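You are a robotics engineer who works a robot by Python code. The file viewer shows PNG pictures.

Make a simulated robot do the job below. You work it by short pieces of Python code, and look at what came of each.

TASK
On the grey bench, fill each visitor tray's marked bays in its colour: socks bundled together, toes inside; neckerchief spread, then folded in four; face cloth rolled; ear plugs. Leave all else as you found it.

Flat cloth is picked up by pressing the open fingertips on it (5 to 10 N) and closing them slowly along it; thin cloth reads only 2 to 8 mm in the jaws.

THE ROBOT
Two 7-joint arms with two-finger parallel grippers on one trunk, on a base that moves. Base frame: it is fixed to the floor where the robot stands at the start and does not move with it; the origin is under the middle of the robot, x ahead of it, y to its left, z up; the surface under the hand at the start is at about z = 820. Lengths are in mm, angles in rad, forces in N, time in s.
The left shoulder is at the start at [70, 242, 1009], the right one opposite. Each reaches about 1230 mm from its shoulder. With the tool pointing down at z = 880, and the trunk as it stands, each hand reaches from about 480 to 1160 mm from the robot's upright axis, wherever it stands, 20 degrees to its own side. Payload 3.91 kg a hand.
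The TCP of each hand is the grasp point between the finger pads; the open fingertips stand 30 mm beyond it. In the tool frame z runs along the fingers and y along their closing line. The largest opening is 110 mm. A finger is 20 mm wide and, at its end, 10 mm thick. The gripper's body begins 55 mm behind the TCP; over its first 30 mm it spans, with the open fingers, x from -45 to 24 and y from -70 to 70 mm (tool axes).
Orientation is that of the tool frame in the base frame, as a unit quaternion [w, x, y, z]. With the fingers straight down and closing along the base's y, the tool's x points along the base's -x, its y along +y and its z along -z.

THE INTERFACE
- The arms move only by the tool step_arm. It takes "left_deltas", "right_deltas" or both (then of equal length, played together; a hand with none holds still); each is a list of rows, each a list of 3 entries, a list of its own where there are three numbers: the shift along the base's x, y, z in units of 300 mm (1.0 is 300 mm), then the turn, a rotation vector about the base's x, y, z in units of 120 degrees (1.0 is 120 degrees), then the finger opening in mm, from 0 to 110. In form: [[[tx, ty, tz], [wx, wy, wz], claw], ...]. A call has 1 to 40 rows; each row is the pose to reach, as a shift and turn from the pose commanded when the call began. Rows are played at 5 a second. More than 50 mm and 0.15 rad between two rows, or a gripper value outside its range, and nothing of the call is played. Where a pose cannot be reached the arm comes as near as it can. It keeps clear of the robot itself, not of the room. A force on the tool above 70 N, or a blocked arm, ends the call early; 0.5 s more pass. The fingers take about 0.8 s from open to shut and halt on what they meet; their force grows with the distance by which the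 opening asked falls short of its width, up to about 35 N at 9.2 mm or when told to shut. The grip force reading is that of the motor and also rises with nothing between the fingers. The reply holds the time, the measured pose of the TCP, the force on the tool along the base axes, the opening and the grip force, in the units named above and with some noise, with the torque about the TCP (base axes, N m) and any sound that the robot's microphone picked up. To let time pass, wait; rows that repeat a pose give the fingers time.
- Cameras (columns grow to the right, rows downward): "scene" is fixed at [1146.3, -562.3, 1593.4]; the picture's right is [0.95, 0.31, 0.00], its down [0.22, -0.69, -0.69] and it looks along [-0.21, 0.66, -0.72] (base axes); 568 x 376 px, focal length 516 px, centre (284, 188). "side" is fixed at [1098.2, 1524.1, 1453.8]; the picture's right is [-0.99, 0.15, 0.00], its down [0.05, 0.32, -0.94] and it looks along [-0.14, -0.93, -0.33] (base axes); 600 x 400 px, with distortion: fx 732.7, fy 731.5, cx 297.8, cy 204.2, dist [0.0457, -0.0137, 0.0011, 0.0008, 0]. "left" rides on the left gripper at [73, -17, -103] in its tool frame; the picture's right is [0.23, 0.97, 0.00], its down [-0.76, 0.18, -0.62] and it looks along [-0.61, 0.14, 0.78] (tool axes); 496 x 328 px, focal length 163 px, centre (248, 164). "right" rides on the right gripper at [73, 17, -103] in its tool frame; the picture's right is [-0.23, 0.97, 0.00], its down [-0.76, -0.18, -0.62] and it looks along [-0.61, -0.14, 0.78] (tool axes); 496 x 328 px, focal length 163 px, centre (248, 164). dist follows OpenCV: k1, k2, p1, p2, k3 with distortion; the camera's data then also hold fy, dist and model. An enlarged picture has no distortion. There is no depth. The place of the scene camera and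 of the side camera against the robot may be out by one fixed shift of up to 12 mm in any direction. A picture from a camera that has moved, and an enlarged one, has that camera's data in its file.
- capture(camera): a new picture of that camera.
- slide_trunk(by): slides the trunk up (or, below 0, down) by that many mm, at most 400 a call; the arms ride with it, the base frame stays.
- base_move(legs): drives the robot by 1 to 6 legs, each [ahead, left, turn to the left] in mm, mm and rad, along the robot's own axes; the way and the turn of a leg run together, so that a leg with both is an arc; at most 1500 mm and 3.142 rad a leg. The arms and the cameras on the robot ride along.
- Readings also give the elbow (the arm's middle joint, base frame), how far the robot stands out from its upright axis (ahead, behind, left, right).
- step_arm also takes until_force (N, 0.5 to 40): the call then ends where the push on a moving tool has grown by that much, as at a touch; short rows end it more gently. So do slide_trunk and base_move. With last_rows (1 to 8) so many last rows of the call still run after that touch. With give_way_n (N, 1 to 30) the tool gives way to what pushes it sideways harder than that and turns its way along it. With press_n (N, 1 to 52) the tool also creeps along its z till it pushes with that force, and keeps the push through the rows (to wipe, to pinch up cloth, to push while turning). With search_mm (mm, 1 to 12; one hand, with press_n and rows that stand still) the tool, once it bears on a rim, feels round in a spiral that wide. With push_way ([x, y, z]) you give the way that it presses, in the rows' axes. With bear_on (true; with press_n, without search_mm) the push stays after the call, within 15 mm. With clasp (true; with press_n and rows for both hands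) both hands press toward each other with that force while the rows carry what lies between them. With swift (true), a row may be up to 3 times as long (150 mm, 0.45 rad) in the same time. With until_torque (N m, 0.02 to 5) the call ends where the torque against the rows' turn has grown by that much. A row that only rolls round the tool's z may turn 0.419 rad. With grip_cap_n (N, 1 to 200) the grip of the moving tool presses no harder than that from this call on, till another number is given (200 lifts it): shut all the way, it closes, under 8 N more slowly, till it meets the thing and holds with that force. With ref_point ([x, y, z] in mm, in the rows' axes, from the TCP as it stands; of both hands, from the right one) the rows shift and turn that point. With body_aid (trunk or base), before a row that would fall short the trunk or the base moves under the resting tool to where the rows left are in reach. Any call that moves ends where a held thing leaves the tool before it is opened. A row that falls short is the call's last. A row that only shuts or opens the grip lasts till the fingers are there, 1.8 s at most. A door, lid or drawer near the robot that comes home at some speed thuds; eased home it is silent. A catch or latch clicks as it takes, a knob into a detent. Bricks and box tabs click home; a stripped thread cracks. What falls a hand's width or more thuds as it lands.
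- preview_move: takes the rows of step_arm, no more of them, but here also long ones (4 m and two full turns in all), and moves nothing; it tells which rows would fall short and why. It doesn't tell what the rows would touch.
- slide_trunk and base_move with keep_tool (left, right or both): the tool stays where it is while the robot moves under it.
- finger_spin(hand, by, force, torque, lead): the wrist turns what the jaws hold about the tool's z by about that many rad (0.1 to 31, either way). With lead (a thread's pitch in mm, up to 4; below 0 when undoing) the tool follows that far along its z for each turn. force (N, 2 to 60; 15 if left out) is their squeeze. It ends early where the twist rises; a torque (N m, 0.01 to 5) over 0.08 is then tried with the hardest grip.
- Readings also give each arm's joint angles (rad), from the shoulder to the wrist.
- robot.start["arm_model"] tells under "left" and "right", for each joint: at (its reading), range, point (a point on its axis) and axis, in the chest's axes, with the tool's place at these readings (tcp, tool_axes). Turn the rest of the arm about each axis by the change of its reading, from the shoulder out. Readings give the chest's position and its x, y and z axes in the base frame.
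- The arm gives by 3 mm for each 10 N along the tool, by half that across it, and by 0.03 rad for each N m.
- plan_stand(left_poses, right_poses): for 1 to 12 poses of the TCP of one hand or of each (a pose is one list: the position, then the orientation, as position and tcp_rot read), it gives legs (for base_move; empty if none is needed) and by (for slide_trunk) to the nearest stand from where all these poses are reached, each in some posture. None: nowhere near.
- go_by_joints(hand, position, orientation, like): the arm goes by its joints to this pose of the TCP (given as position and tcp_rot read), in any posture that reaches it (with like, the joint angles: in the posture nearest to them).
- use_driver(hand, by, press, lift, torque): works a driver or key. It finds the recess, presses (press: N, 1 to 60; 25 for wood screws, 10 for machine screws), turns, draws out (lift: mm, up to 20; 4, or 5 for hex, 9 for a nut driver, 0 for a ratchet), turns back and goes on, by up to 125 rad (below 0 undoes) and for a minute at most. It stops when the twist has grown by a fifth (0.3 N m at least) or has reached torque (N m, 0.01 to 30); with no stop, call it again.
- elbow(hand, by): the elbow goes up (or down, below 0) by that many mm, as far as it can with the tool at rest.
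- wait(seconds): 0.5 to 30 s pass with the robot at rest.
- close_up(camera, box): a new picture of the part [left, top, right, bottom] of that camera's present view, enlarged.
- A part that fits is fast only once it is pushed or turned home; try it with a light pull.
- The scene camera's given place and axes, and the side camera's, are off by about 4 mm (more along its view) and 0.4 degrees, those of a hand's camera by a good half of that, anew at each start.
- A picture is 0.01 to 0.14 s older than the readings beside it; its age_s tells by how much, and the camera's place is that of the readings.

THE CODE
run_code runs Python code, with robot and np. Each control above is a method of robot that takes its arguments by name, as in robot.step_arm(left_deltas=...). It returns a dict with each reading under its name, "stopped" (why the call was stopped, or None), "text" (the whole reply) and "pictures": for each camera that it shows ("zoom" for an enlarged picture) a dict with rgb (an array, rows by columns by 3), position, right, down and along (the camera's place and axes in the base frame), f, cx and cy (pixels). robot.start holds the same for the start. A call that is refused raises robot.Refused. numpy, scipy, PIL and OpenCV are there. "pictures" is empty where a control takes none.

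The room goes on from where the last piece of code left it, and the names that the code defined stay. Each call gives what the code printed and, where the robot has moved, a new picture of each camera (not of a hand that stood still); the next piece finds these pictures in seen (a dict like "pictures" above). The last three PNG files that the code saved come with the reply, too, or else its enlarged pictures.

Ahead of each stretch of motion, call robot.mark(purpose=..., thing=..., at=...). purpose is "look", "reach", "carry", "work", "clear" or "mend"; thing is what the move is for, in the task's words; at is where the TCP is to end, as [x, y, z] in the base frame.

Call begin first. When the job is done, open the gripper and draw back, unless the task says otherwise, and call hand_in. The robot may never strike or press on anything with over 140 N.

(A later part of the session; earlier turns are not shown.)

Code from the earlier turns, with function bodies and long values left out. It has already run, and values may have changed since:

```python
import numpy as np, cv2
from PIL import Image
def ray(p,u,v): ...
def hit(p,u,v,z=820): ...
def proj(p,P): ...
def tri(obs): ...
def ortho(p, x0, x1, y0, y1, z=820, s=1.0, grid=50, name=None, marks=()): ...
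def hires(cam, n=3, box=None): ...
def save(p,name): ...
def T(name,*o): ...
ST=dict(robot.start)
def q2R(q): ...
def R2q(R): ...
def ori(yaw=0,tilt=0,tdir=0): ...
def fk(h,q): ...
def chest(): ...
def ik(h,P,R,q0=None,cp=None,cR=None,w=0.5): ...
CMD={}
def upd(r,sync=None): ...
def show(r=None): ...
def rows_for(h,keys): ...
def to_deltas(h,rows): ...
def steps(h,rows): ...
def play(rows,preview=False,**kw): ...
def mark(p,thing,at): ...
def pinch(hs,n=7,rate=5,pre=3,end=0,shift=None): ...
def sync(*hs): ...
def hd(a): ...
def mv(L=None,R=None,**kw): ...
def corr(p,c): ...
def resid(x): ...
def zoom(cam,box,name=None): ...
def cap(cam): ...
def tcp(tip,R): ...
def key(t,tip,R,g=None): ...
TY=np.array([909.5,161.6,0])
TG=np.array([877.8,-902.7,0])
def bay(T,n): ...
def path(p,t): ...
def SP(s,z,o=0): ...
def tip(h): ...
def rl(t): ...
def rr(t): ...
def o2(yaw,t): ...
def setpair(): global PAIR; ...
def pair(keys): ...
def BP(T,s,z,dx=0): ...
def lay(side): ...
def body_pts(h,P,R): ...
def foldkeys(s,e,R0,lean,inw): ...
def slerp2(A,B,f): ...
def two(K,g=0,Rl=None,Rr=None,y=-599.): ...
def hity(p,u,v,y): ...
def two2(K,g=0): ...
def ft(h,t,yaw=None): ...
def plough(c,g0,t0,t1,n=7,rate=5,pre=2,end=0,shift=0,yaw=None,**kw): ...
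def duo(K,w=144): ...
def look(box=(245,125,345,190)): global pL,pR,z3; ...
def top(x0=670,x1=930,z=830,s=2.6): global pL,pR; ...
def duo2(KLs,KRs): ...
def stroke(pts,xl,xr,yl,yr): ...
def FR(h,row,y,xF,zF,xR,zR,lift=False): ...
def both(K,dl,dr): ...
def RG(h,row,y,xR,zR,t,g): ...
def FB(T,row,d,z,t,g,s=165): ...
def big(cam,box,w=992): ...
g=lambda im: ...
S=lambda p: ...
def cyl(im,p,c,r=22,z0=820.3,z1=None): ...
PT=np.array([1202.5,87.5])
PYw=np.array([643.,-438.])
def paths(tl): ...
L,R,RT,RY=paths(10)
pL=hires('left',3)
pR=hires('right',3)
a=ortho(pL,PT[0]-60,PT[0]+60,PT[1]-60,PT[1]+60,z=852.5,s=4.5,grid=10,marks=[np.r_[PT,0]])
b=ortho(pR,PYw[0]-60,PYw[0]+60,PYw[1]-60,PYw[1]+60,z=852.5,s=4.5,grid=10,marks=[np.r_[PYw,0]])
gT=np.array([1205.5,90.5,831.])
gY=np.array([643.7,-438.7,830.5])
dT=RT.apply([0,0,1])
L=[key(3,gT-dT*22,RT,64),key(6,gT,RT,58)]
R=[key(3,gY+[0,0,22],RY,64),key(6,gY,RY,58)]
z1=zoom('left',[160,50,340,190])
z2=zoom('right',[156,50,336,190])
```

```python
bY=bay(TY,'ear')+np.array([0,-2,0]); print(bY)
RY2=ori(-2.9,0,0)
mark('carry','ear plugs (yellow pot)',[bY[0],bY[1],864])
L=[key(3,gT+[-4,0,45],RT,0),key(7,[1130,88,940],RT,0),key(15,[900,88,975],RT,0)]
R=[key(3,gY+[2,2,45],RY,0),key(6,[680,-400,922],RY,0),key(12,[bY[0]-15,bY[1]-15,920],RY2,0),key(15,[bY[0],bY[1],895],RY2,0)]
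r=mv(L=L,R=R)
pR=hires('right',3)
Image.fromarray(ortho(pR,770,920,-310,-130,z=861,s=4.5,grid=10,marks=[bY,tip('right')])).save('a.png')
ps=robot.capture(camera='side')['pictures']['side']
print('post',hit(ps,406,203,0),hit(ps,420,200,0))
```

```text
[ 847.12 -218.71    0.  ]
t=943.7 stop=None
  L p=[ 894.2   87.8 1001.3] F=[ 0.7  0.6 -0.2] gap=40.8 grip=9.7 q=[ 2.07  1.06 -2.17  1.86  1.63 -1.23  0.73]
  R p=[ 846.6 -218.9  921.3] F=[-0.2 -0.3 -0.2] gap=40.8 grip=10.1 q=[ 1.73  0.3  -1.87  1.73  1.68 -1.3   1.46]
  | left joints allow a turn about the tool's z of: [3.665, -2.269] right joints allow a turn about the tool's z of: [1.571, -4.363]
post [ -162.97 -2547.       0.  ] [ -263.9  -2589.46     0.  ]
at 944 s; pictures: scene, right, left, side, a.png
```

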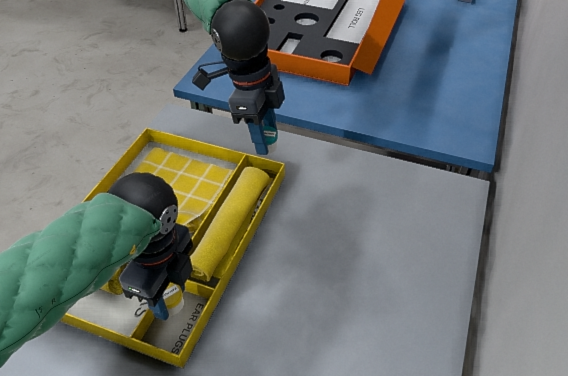

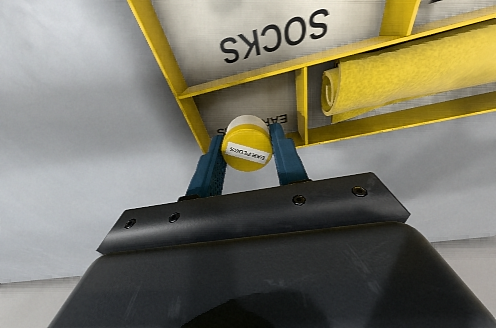

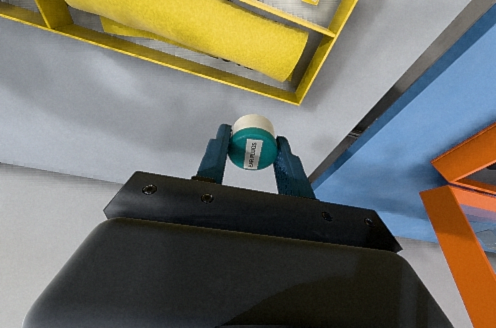

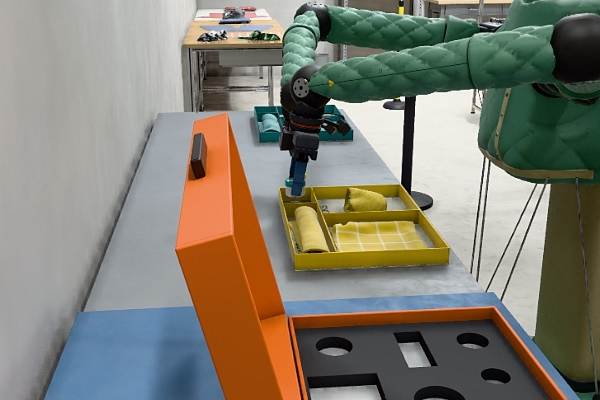

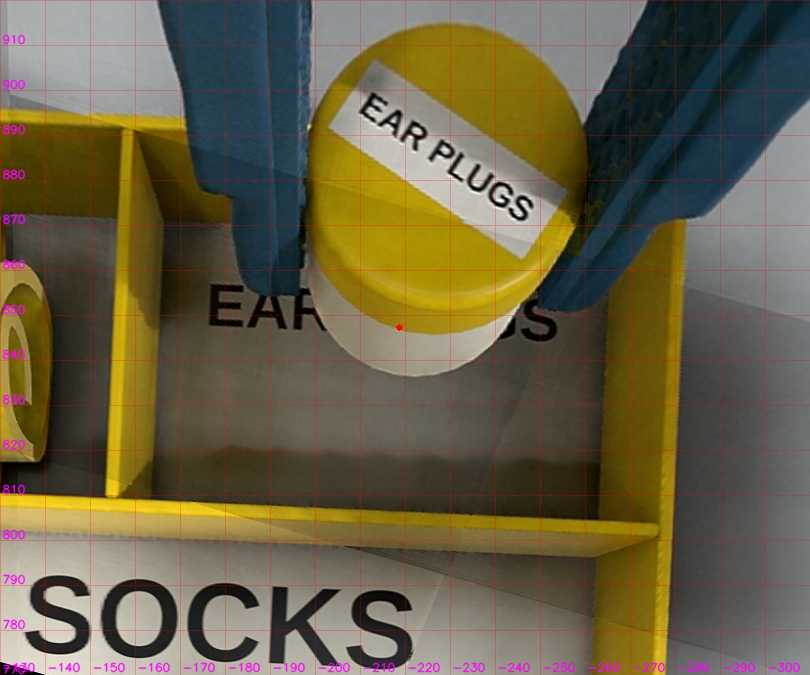

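```python
r=mv(R=[key(4,[bY[0],bY[1],842],RY2,0)])
r=mv(R=[key(5,[bY[0],bY[1],831],RY2,0)],until_force=2.5)
print(r['text'][:400])
```

```text
t=945.0 stop=None
  L p=[ 894.5   87.  1001.4] F=[ 0.4  0.6 -0.2] gap=40.8 grip=9.1 q=[ 2.07  1.06 -2.16  1.86  1.63 -1.23  0.73]
  R p=[ 847.2 -219.   868.7] F=[ 0.  -0.3  0. ] gap=40.8 grip=10.0 q=[ 1.68  0.28 -1.9   1.71  1.63 -1.25  1.46]
  | right joints allow a turn about the tool's z of: [1.571, -4.363]
t=946.5 stop=stopped in row 5 (right hand): the force on the tool changed by as much as was asked; the commanded pose now lies on the row's line, as far along as the tool got
  L p=[ 894.7   86.8 1001. ] F=[ 0.6  0.7 -0.2] gap=40.8 grip=9.9 q=[ 2.07  1.06 -2.16  1.86  1.63 -1.23  0.73]
  R p=[ 846.9 -218.9  860.9] F=[-0.1 -0.2  0.1] gap=40.8 grip=10.2 q=[ 1.67  0.28 -1.91  1.71  1.62 -1.25  1.46]
  | right joints allow a turn about the tool's z of: [1.571, -4.363] stopped in row 5 (right hand): the force on the tool changed by as much as was asked; the commanded pose now lies on the row's line, as far along as the tool got
t: 946.5
left_position: [894.7, 86.8, 1001.0]
left_tcp_rot: [0.086, 0.0, 0.996, 0.0]
left_contact_force: [0.6, 0.7, -0.2]
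left_wrist_torque: [-0.1, 0.08, -0.03]
left_finger_gap: 40.8
left_grip_force: 9.9
left_joint angles: [2.068, 1.061, -2.164, 1.859, 1.632, -1.227, 0.731]
left_elbow: [451.0, 370.0, 1294.0]
right_position: [846.9, -218.9, 860.9]
right_tcp_rot: [0.0, 0.025, 1.0, 0.001]
right_conta
at 946 s; pictures: scene, right, side
```

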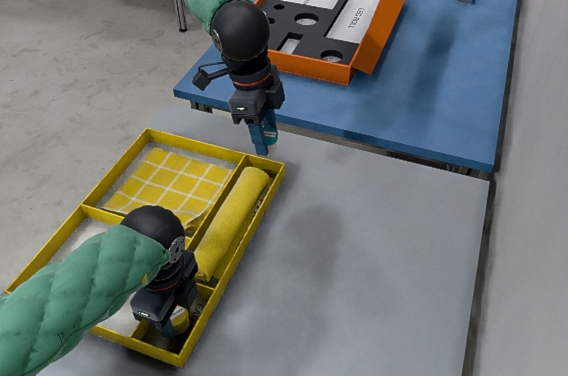

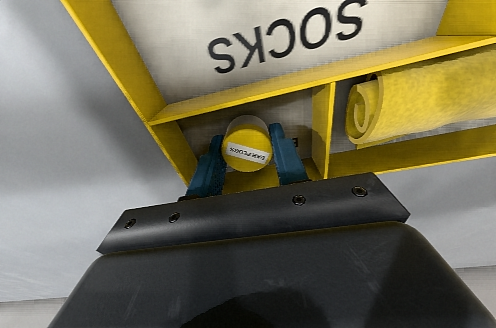

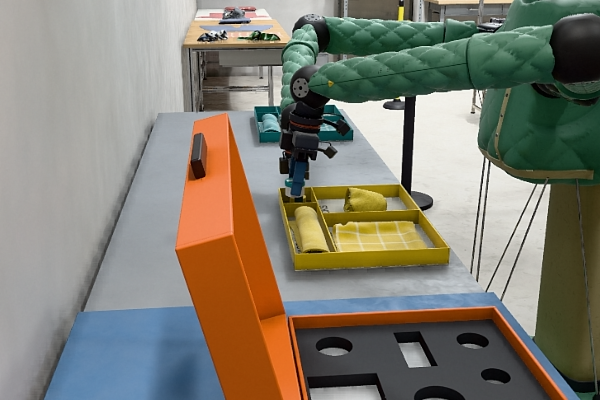

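```python
t0=tip('right'); print(t0)
RT2=ori(-2.9,10,0)
mark('clear','ear plugs (yellow pot)',[730,-760,1020])
R=[key(3,t0,RY2,58),key(4,t0,RY2,58),key(7,t0+[0,0,55],RY2,62),key(10,[835,-275,950],RY2,66),key(16,[780,-540,985],RY2,70),key(22,[730,-760,990],RY2,70)]
L=[key(7,[900,88,975],RT,0),key(10,[895,50,975],RT,0),key(16,[870,-210,972],RT2,0),key(22,[845,-437,962],RT2,0)]
r=mv(L=L,R=R,preview=True)
if 'every row is in reach' in r['text']:
    r=mv(L=L,R=R)
    c,zc=big('scene',[0,110,300,376],1100); Image.fromarray(c).save('a.png')
```

```text
[ 846.9  -218.84  830.9 ]
left rows 24 max step 47.1 0.011
right rows 24 max step 47.4 0.001
every row is in reach
t=952.7 stop=None
  L p=[ 839.8 -438.   988.1] F=[ 0.3  0.6 -0.4] gap=40.8 grip=9.7 q=[ 1.94  0.27 -1.98  1.82  1.67 -1.18  1.43]
  R p=[ 730.3 -760.4 1020. ] F=[0.  0.1 0. ] gap=69.8 grip=0.0 q=[ 1.96  1.34 -1.91  2.16  1.65 -1.56  0.86]
  | left joints allow a turn about the tool's z of: [4.363, -1.571] right joints allow a turn about the tool's z of: [2.094, -3.84]
at 953 s; pictures: scene, right, left, side, a.png
```

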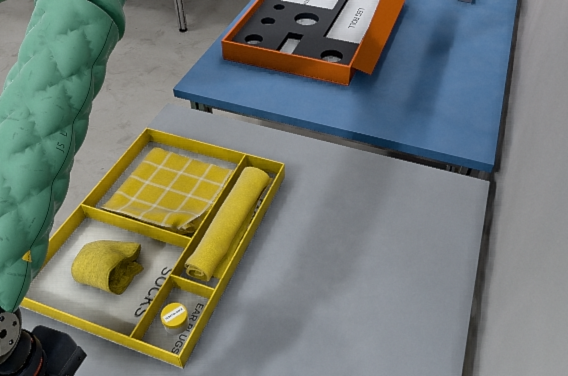

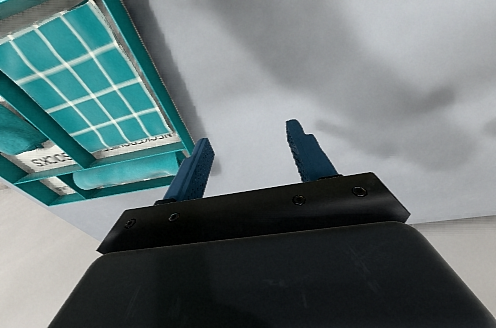

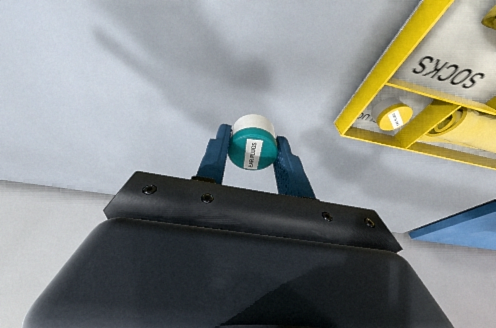

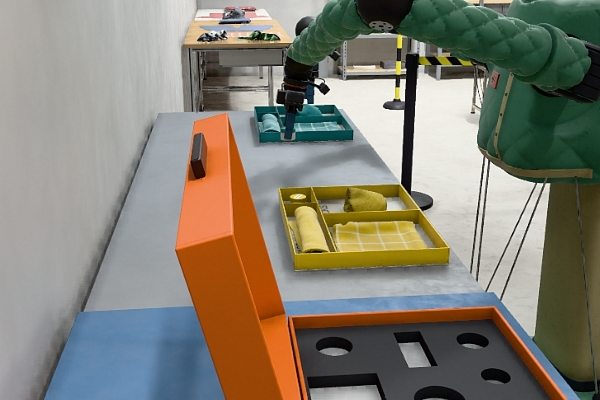

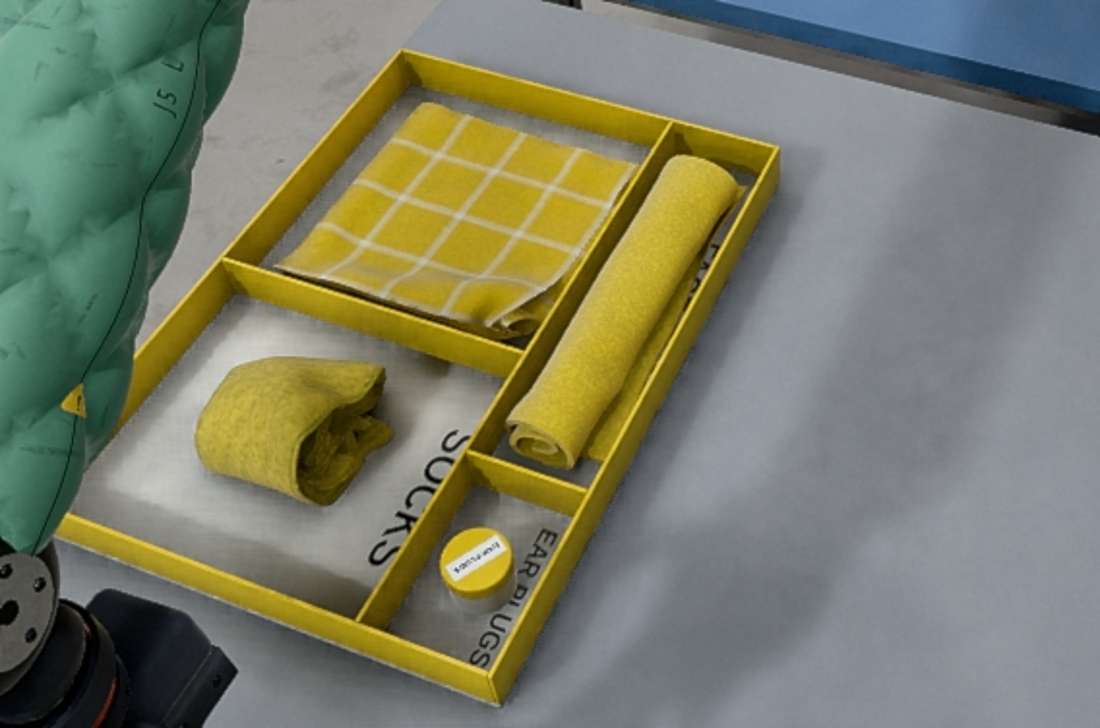

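```python
print({k:v for k,v in ST.items() if 'stand' in k or 'out' in k or 'elbow' in k})
bG=bay(TG,'ear')+np.array([0,-3,0]); print(bG)
mark('carry','ear plugs (teal pot)',[bG[0]-3,bG[1],864])
r=robot.base_move(legs=[[-38,-849,0]]); upd(r,['left','right']); show(r); print(r['text'][-700:])
```

```text
{'left_elbow': [689.0, 25.0, 1352.0], 'right_elbow': [349.0, -1092.0, 1221.0], 'stands out': [750.0, 270.0, 430.0, 850.0], "left joints allow a turn about the tool's z of": [4.363, -1.571], "right joints allow a turn about the tool's z of": [2.094, -3.84]}
[  815.42 -1284.01     0.  ]
t=958.7 stop=None
  L p=[  809.4 -1273.5   988.2] F=[ 0.2  0.5 -0.4] gap=40.8 grip=9.9 q=[ 1.94  0.27 -1.98  1.82  1.67 -1.18  1.43]
  R p=[  699.  -1595.4  1020.6] F=[-0.2 -0.1 -0.2] gap=69.8 grip=0.1 q=[ 1.96  1.34 -1.91  2.16  1.65 -1.56  0.86]
grip_force: 9.9
left_joint angles: [1.943, 0.267, -1.981, 1.82, 1.674, -1.175, 1.433]
left_elbow: [659.0, -810.0, 1352.0]
right_position: [699.0, -1595.4, 1020.6]
right_tcp_rot: [0.001, 0.026, 1.0, -0.002]
right_contact_force: [-0.2, -0.1, -0.2]
right_wrist_torque: [0.02, -0.01, -0.01]
right_finger_gap: 69.8
right_grip_force: 0.1
right_joint angles: [1.962, 1.342, -1.911, 2.161, 1.653, -1.555, 0.864]
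right_elbow: [317.0, -1927.0, 1221.0]
trunk travel left (down, up): [-618.0, 322.0]
robot x, y, heading: [93.4, -1163.8, 0.01]
stands out: [750.0, 270.0, 430.0, 850.0]
chest position: [102.7, -1171.1, 1172.4]
chest axes: [[0.9999, 0.0071, -0.0088], [-0.0071, 1.0, 0.0037], [0.0088, -0.0036, 1.0]]
at 959 s; pictures: scene, right, left, side
```

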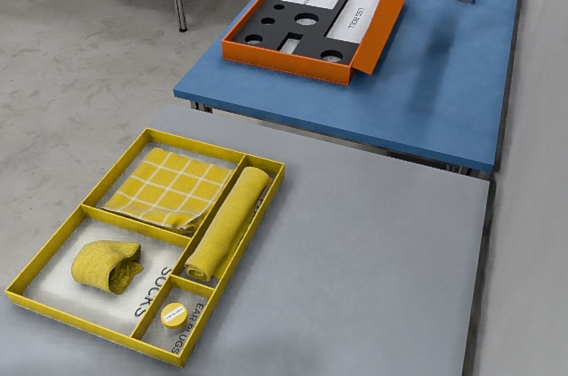

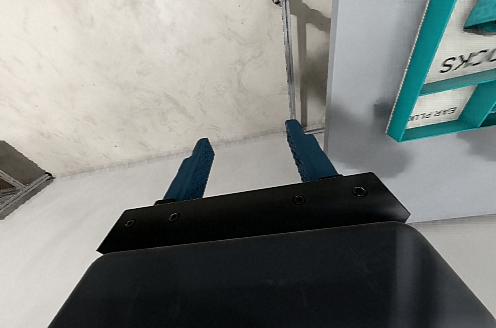

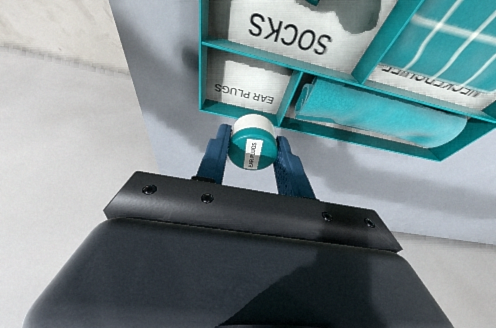

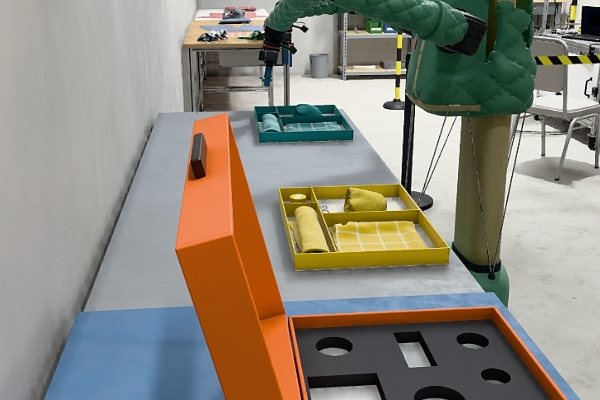

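```python
print(CMD['left'][0],tip('left'),CMD['left'][2])
pL=hires('left',3)
Image.fromarray(ortho(pL,620,900,-1370,-1150,z=861,s=3.5,grid=20,marks=[bG])).save('a.png')
```

```text
[  809.4 -1273.5   988.2] [  814.54 -1273.58   958.64] 0.0
at 959 s; pictures: a.png
```

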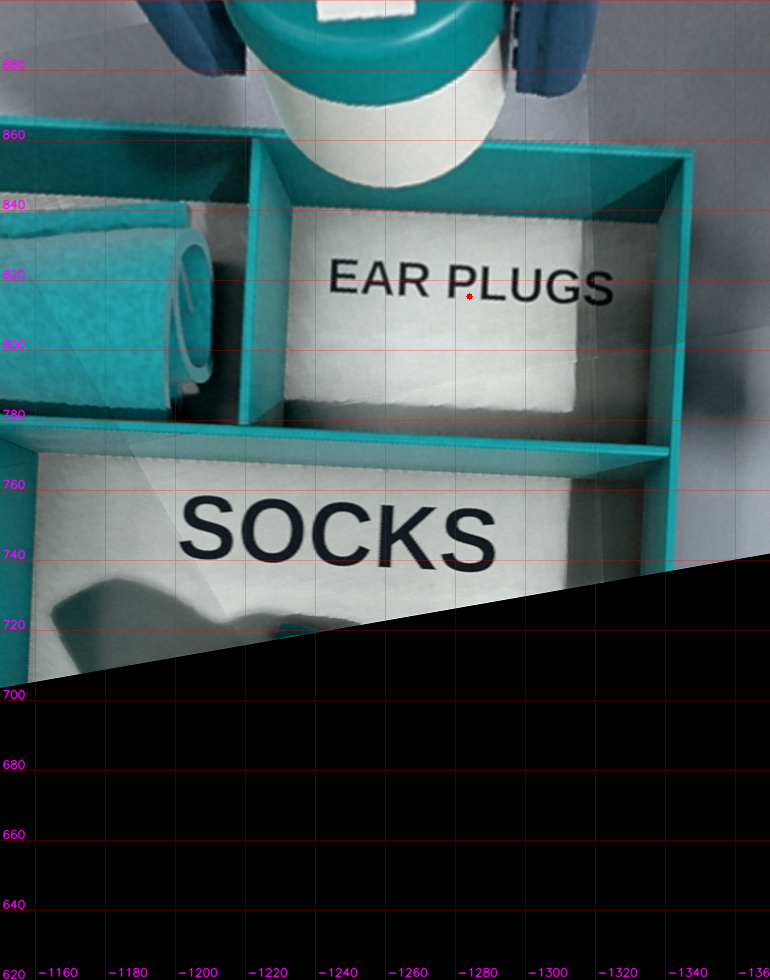

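```python
q=np.array([819.5,-1282.5])
r=mv(L=[key(4,[q[0]-1,q[1],892],RT2,0),key(8,[q[0],q[1],840],RT2,0)])
r=mv(L=[key(5,[q[0],q[1],828],RT2,0)],until_force=2.5)
z1=zoom('left',[130,20,370,190]); Image.fromarray(z1['rgb']).save('a.png')
```

```text
t=960.7 stop=None
  L p=[  813.7 -1282.7   869.4] F=[ 0.1  0.5 -0.3] gap=40.8 grip=9.8 q=[ 1.81  0.21 -2.06  1.77  1.54 -1.08  1.49]
  R p=[  699.  -1595.8  1020.4] F=[ 0.  -0.2  0.1] gap=69.8 grip=0.0 q=[ 1.96  1.34 -1.91  2.16  1.65 -1.56  0.86]
  | left joints allow a turn about the tool's z of: [4.363, -1.571]
t=962.2 stop=stopped in row 5 (left hand): the force on the tool changed by as much as was asked; the commanded pose now lies on the row's line, as far along as the tool got
  L p=[  813.8 -1282.9   861.7] F=[ 0.2  0.7 -0.1] gap=40.8 grip=9.6 q=[ 1.8   0.21 -2.07  1.77  1.52 -1.08  1.5 ]
  R p=[  699.4 -1596.   1020. ] F=[ 0.  -0.3  0.2] gap=69.8 grip=0.0 q=[ 1.96  1.34 -1.91  2.16  1.65 -1.56  0.86]
  | left joints allow a turn about the tool's z of: [4.363, -1.571] stopped in row 5 (left hand): the force on the tool changed by as much as was asked; the commanded pose now lies on the row's line, as far along as the tool got
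at 962 s; pictures: scene, left, side, a.png
```

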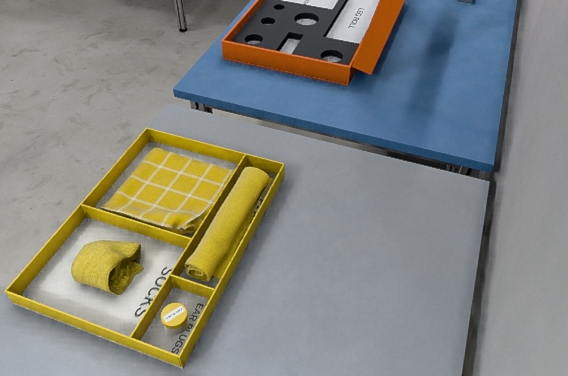

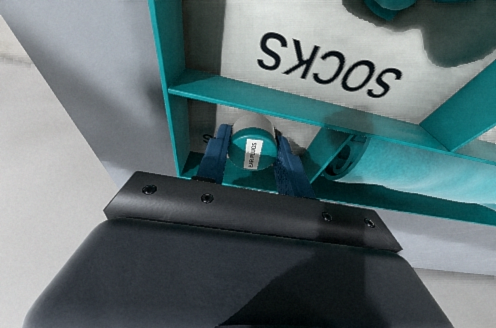

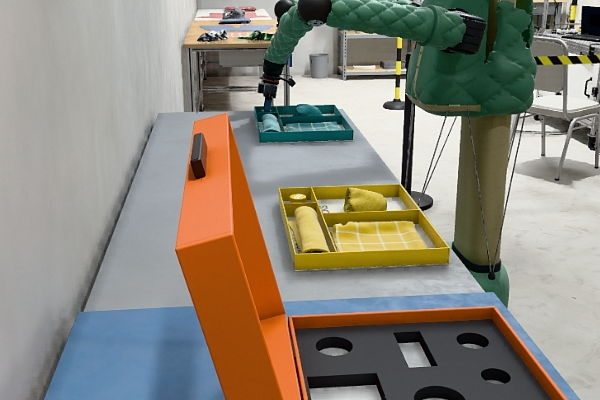

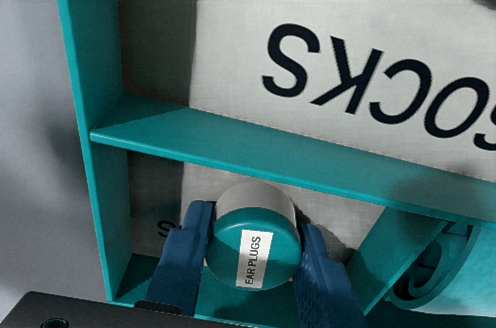

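```python
t0=tip('left'); dT=RT2.apply([0,0,1]); RE=ori(-2.9,0,0)
mark('clear','ear plugs (teal pot)',[665,-1130,1090])
L=[key(3,t0,RT2,58),key(4,t0,RT2,58),key(7,t0-dT*55,RT2,62),key(10,[785,-1262,955],RT2,72),key(16,[665,-1130,1060],RE,90)]
r=mv(L=L,preview=True)
if 'every row is in reach' in r['text']:
    r=mv(L=L,grip_cap_n=200)
    pL=hires('left',3)
    Image.fromarray(g(ortho(pL,500,920,-1400,-860,z=840,s=2.0,grid=0))).save('a.png')
    c,zc=big('side',[245,85,365,155],1100); Image.fromarray(g(c)).save('b.png')
    ps=hires('scene',3); Image.fromarray(ortho(ps,530,950,-320,220,z=840,s=2.0,grid=0)).save('c.png')
```

```text
left rows 16 max step 46.0 0.042
every row is in reach
t=965.8 stop=None
  L p=[  665.7 -1130.5  1090.6] F=[ 0.5  0.8 -0.1] gap=90.0 grip=0.1 q=[ 2.1   0.59 -1.9   2.18  1.91 -1.32  1.42]
  R p=[  699.3 -1596.4  1020.1] F=[0. 0. 0.] gap=69.8 grip=0.0 q=[ 1.96  1.34 -1.91  2.15  1.65 -1.55  0.86]
  | left joints allow a turn about the tool's z of: [4.538, -2.094]
at 966 s; pictures: scene, left, side, a.png, b.png, c.png
```

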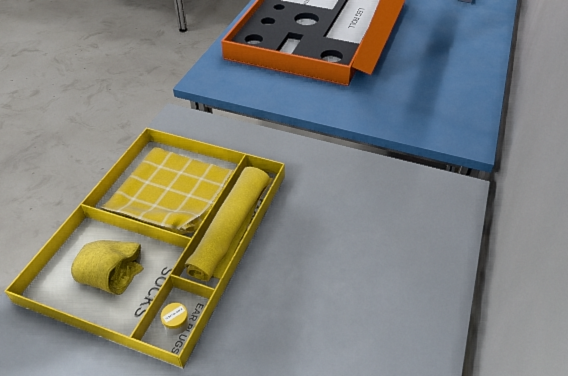

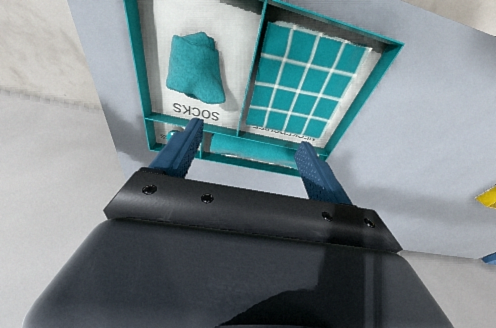

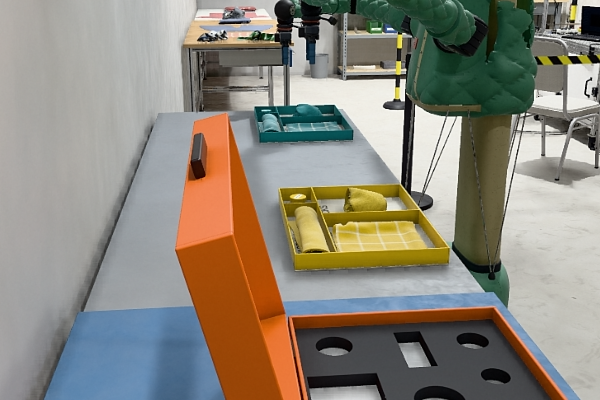

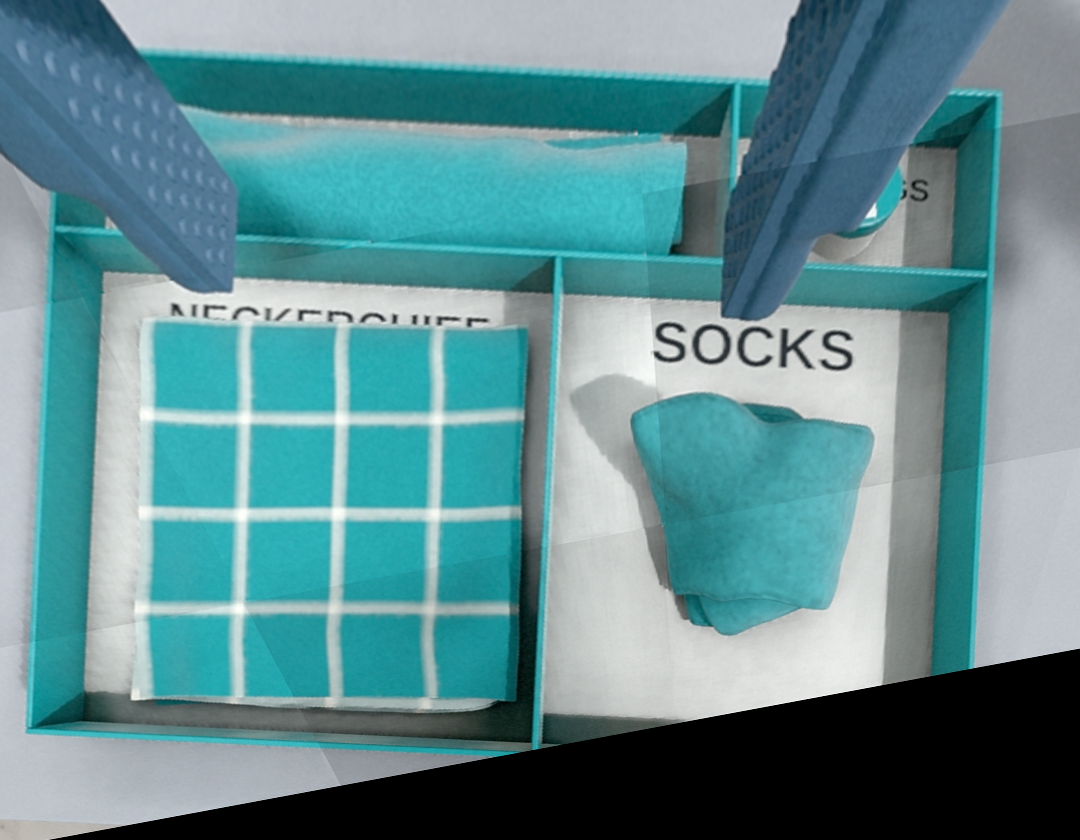

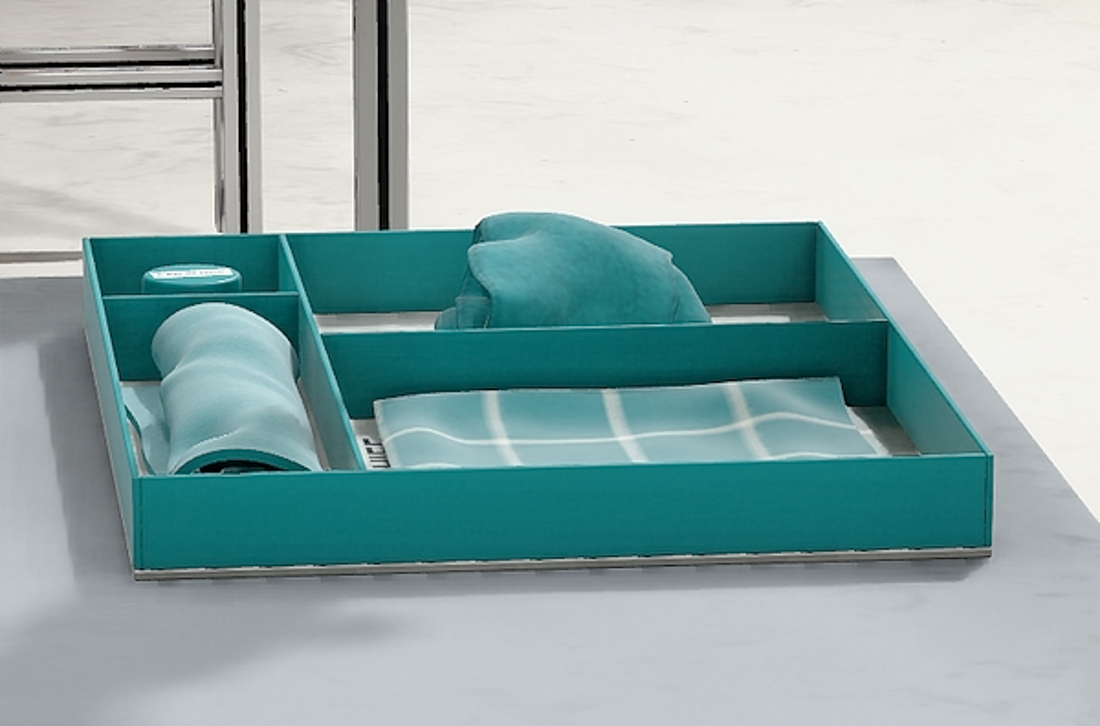

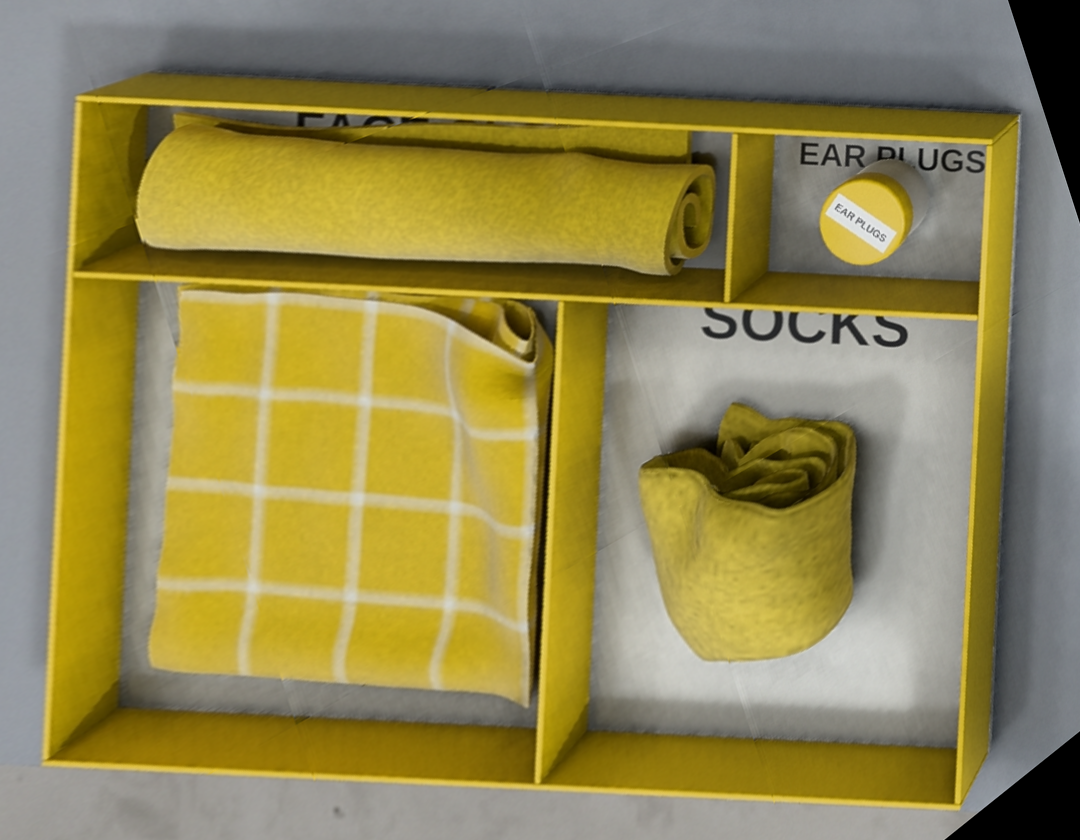

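```python
a,pa=big('scene',[150,190,225,240],1100); Image.fromarray(g(a)).save('a.png')
b,pb=big('side',[320,205,440,265],1100); Image.fromarray(g(b)).save('b.png')
c,pc=big('scene',[55,225,160,305],800); d,pd=big('left',[150,20,250,115],800)
h=min(c.shape[0],d.shape[0]); Image.fromarray(g(np.hstack([c[:h],d[:h]]))).save('c.png')
```

```text
at 966 s; pictures: a.png, b.png, c.png
```

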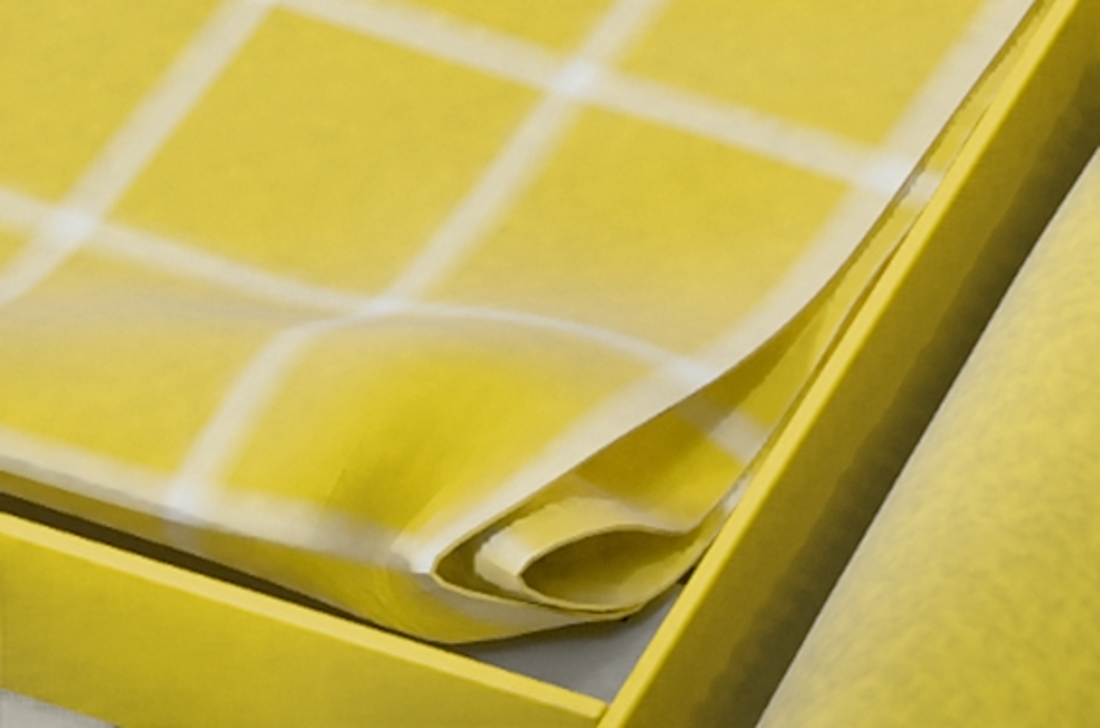

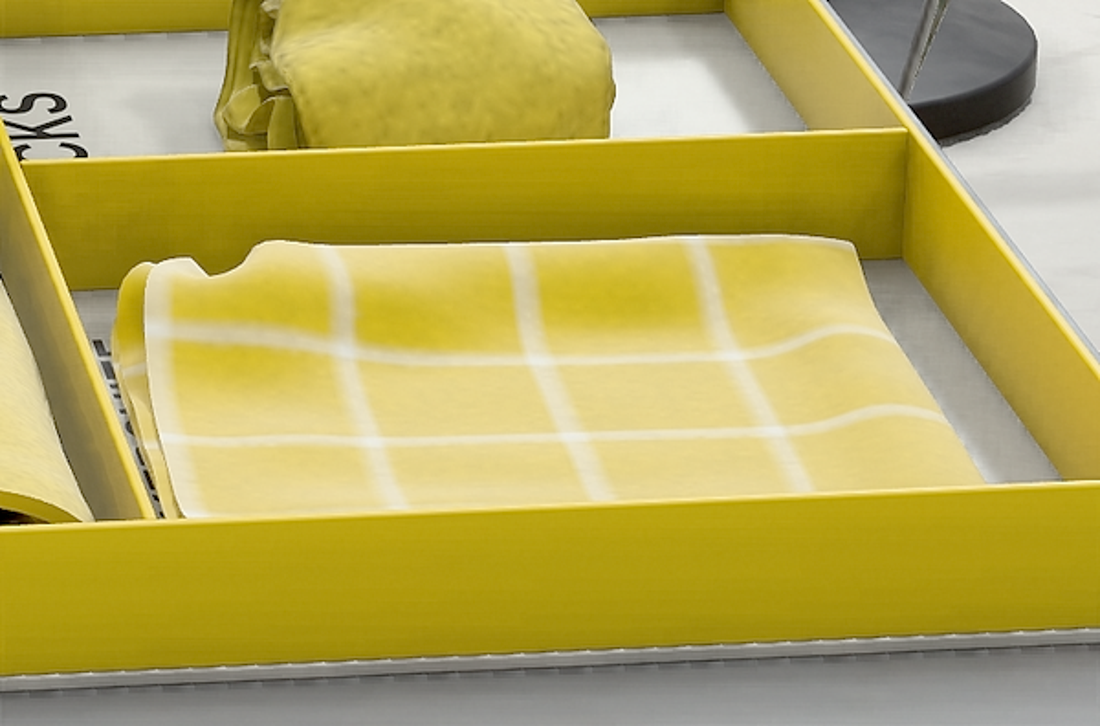

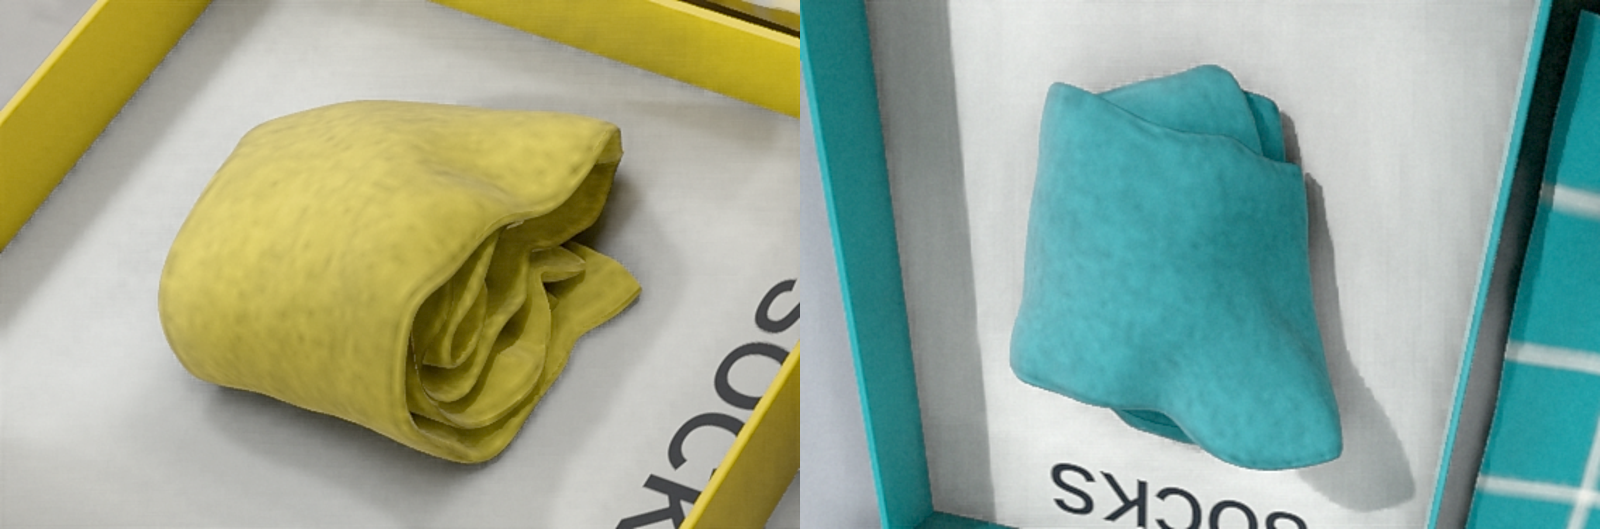

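```python
rows=[]
for cam in('scene','side'):
    a=robot.start['pictures'][cam]['rgb']; b=robot.capture(camera=cam)['pictures'][cam]['rgb']
    im=np.hstack([a,b]); rows.append(cv2.resize(im,(1200,400)))
Image.fromarray(np.vstack(rows)).save('a.png')
print(ST['left_finger_gap'],ST['right_finger_gap'],ST['left_position'],ST['right_position'])
```

```text
90.0 69.8 [665.7, -1130.5, 1090.6] [699.3, -1596.4, 1020.1]
at 966 s; pictures: a.png
```

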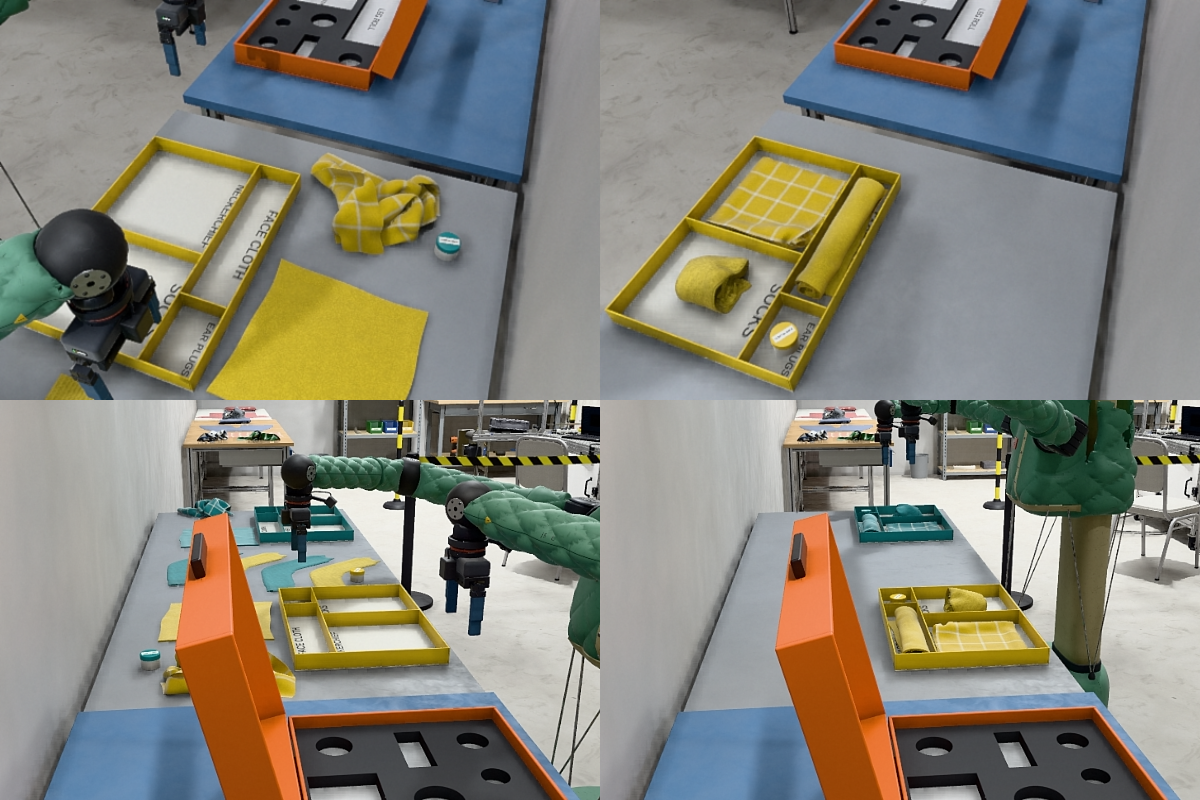

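Request:
hand_in()

```text
Handed in.
```

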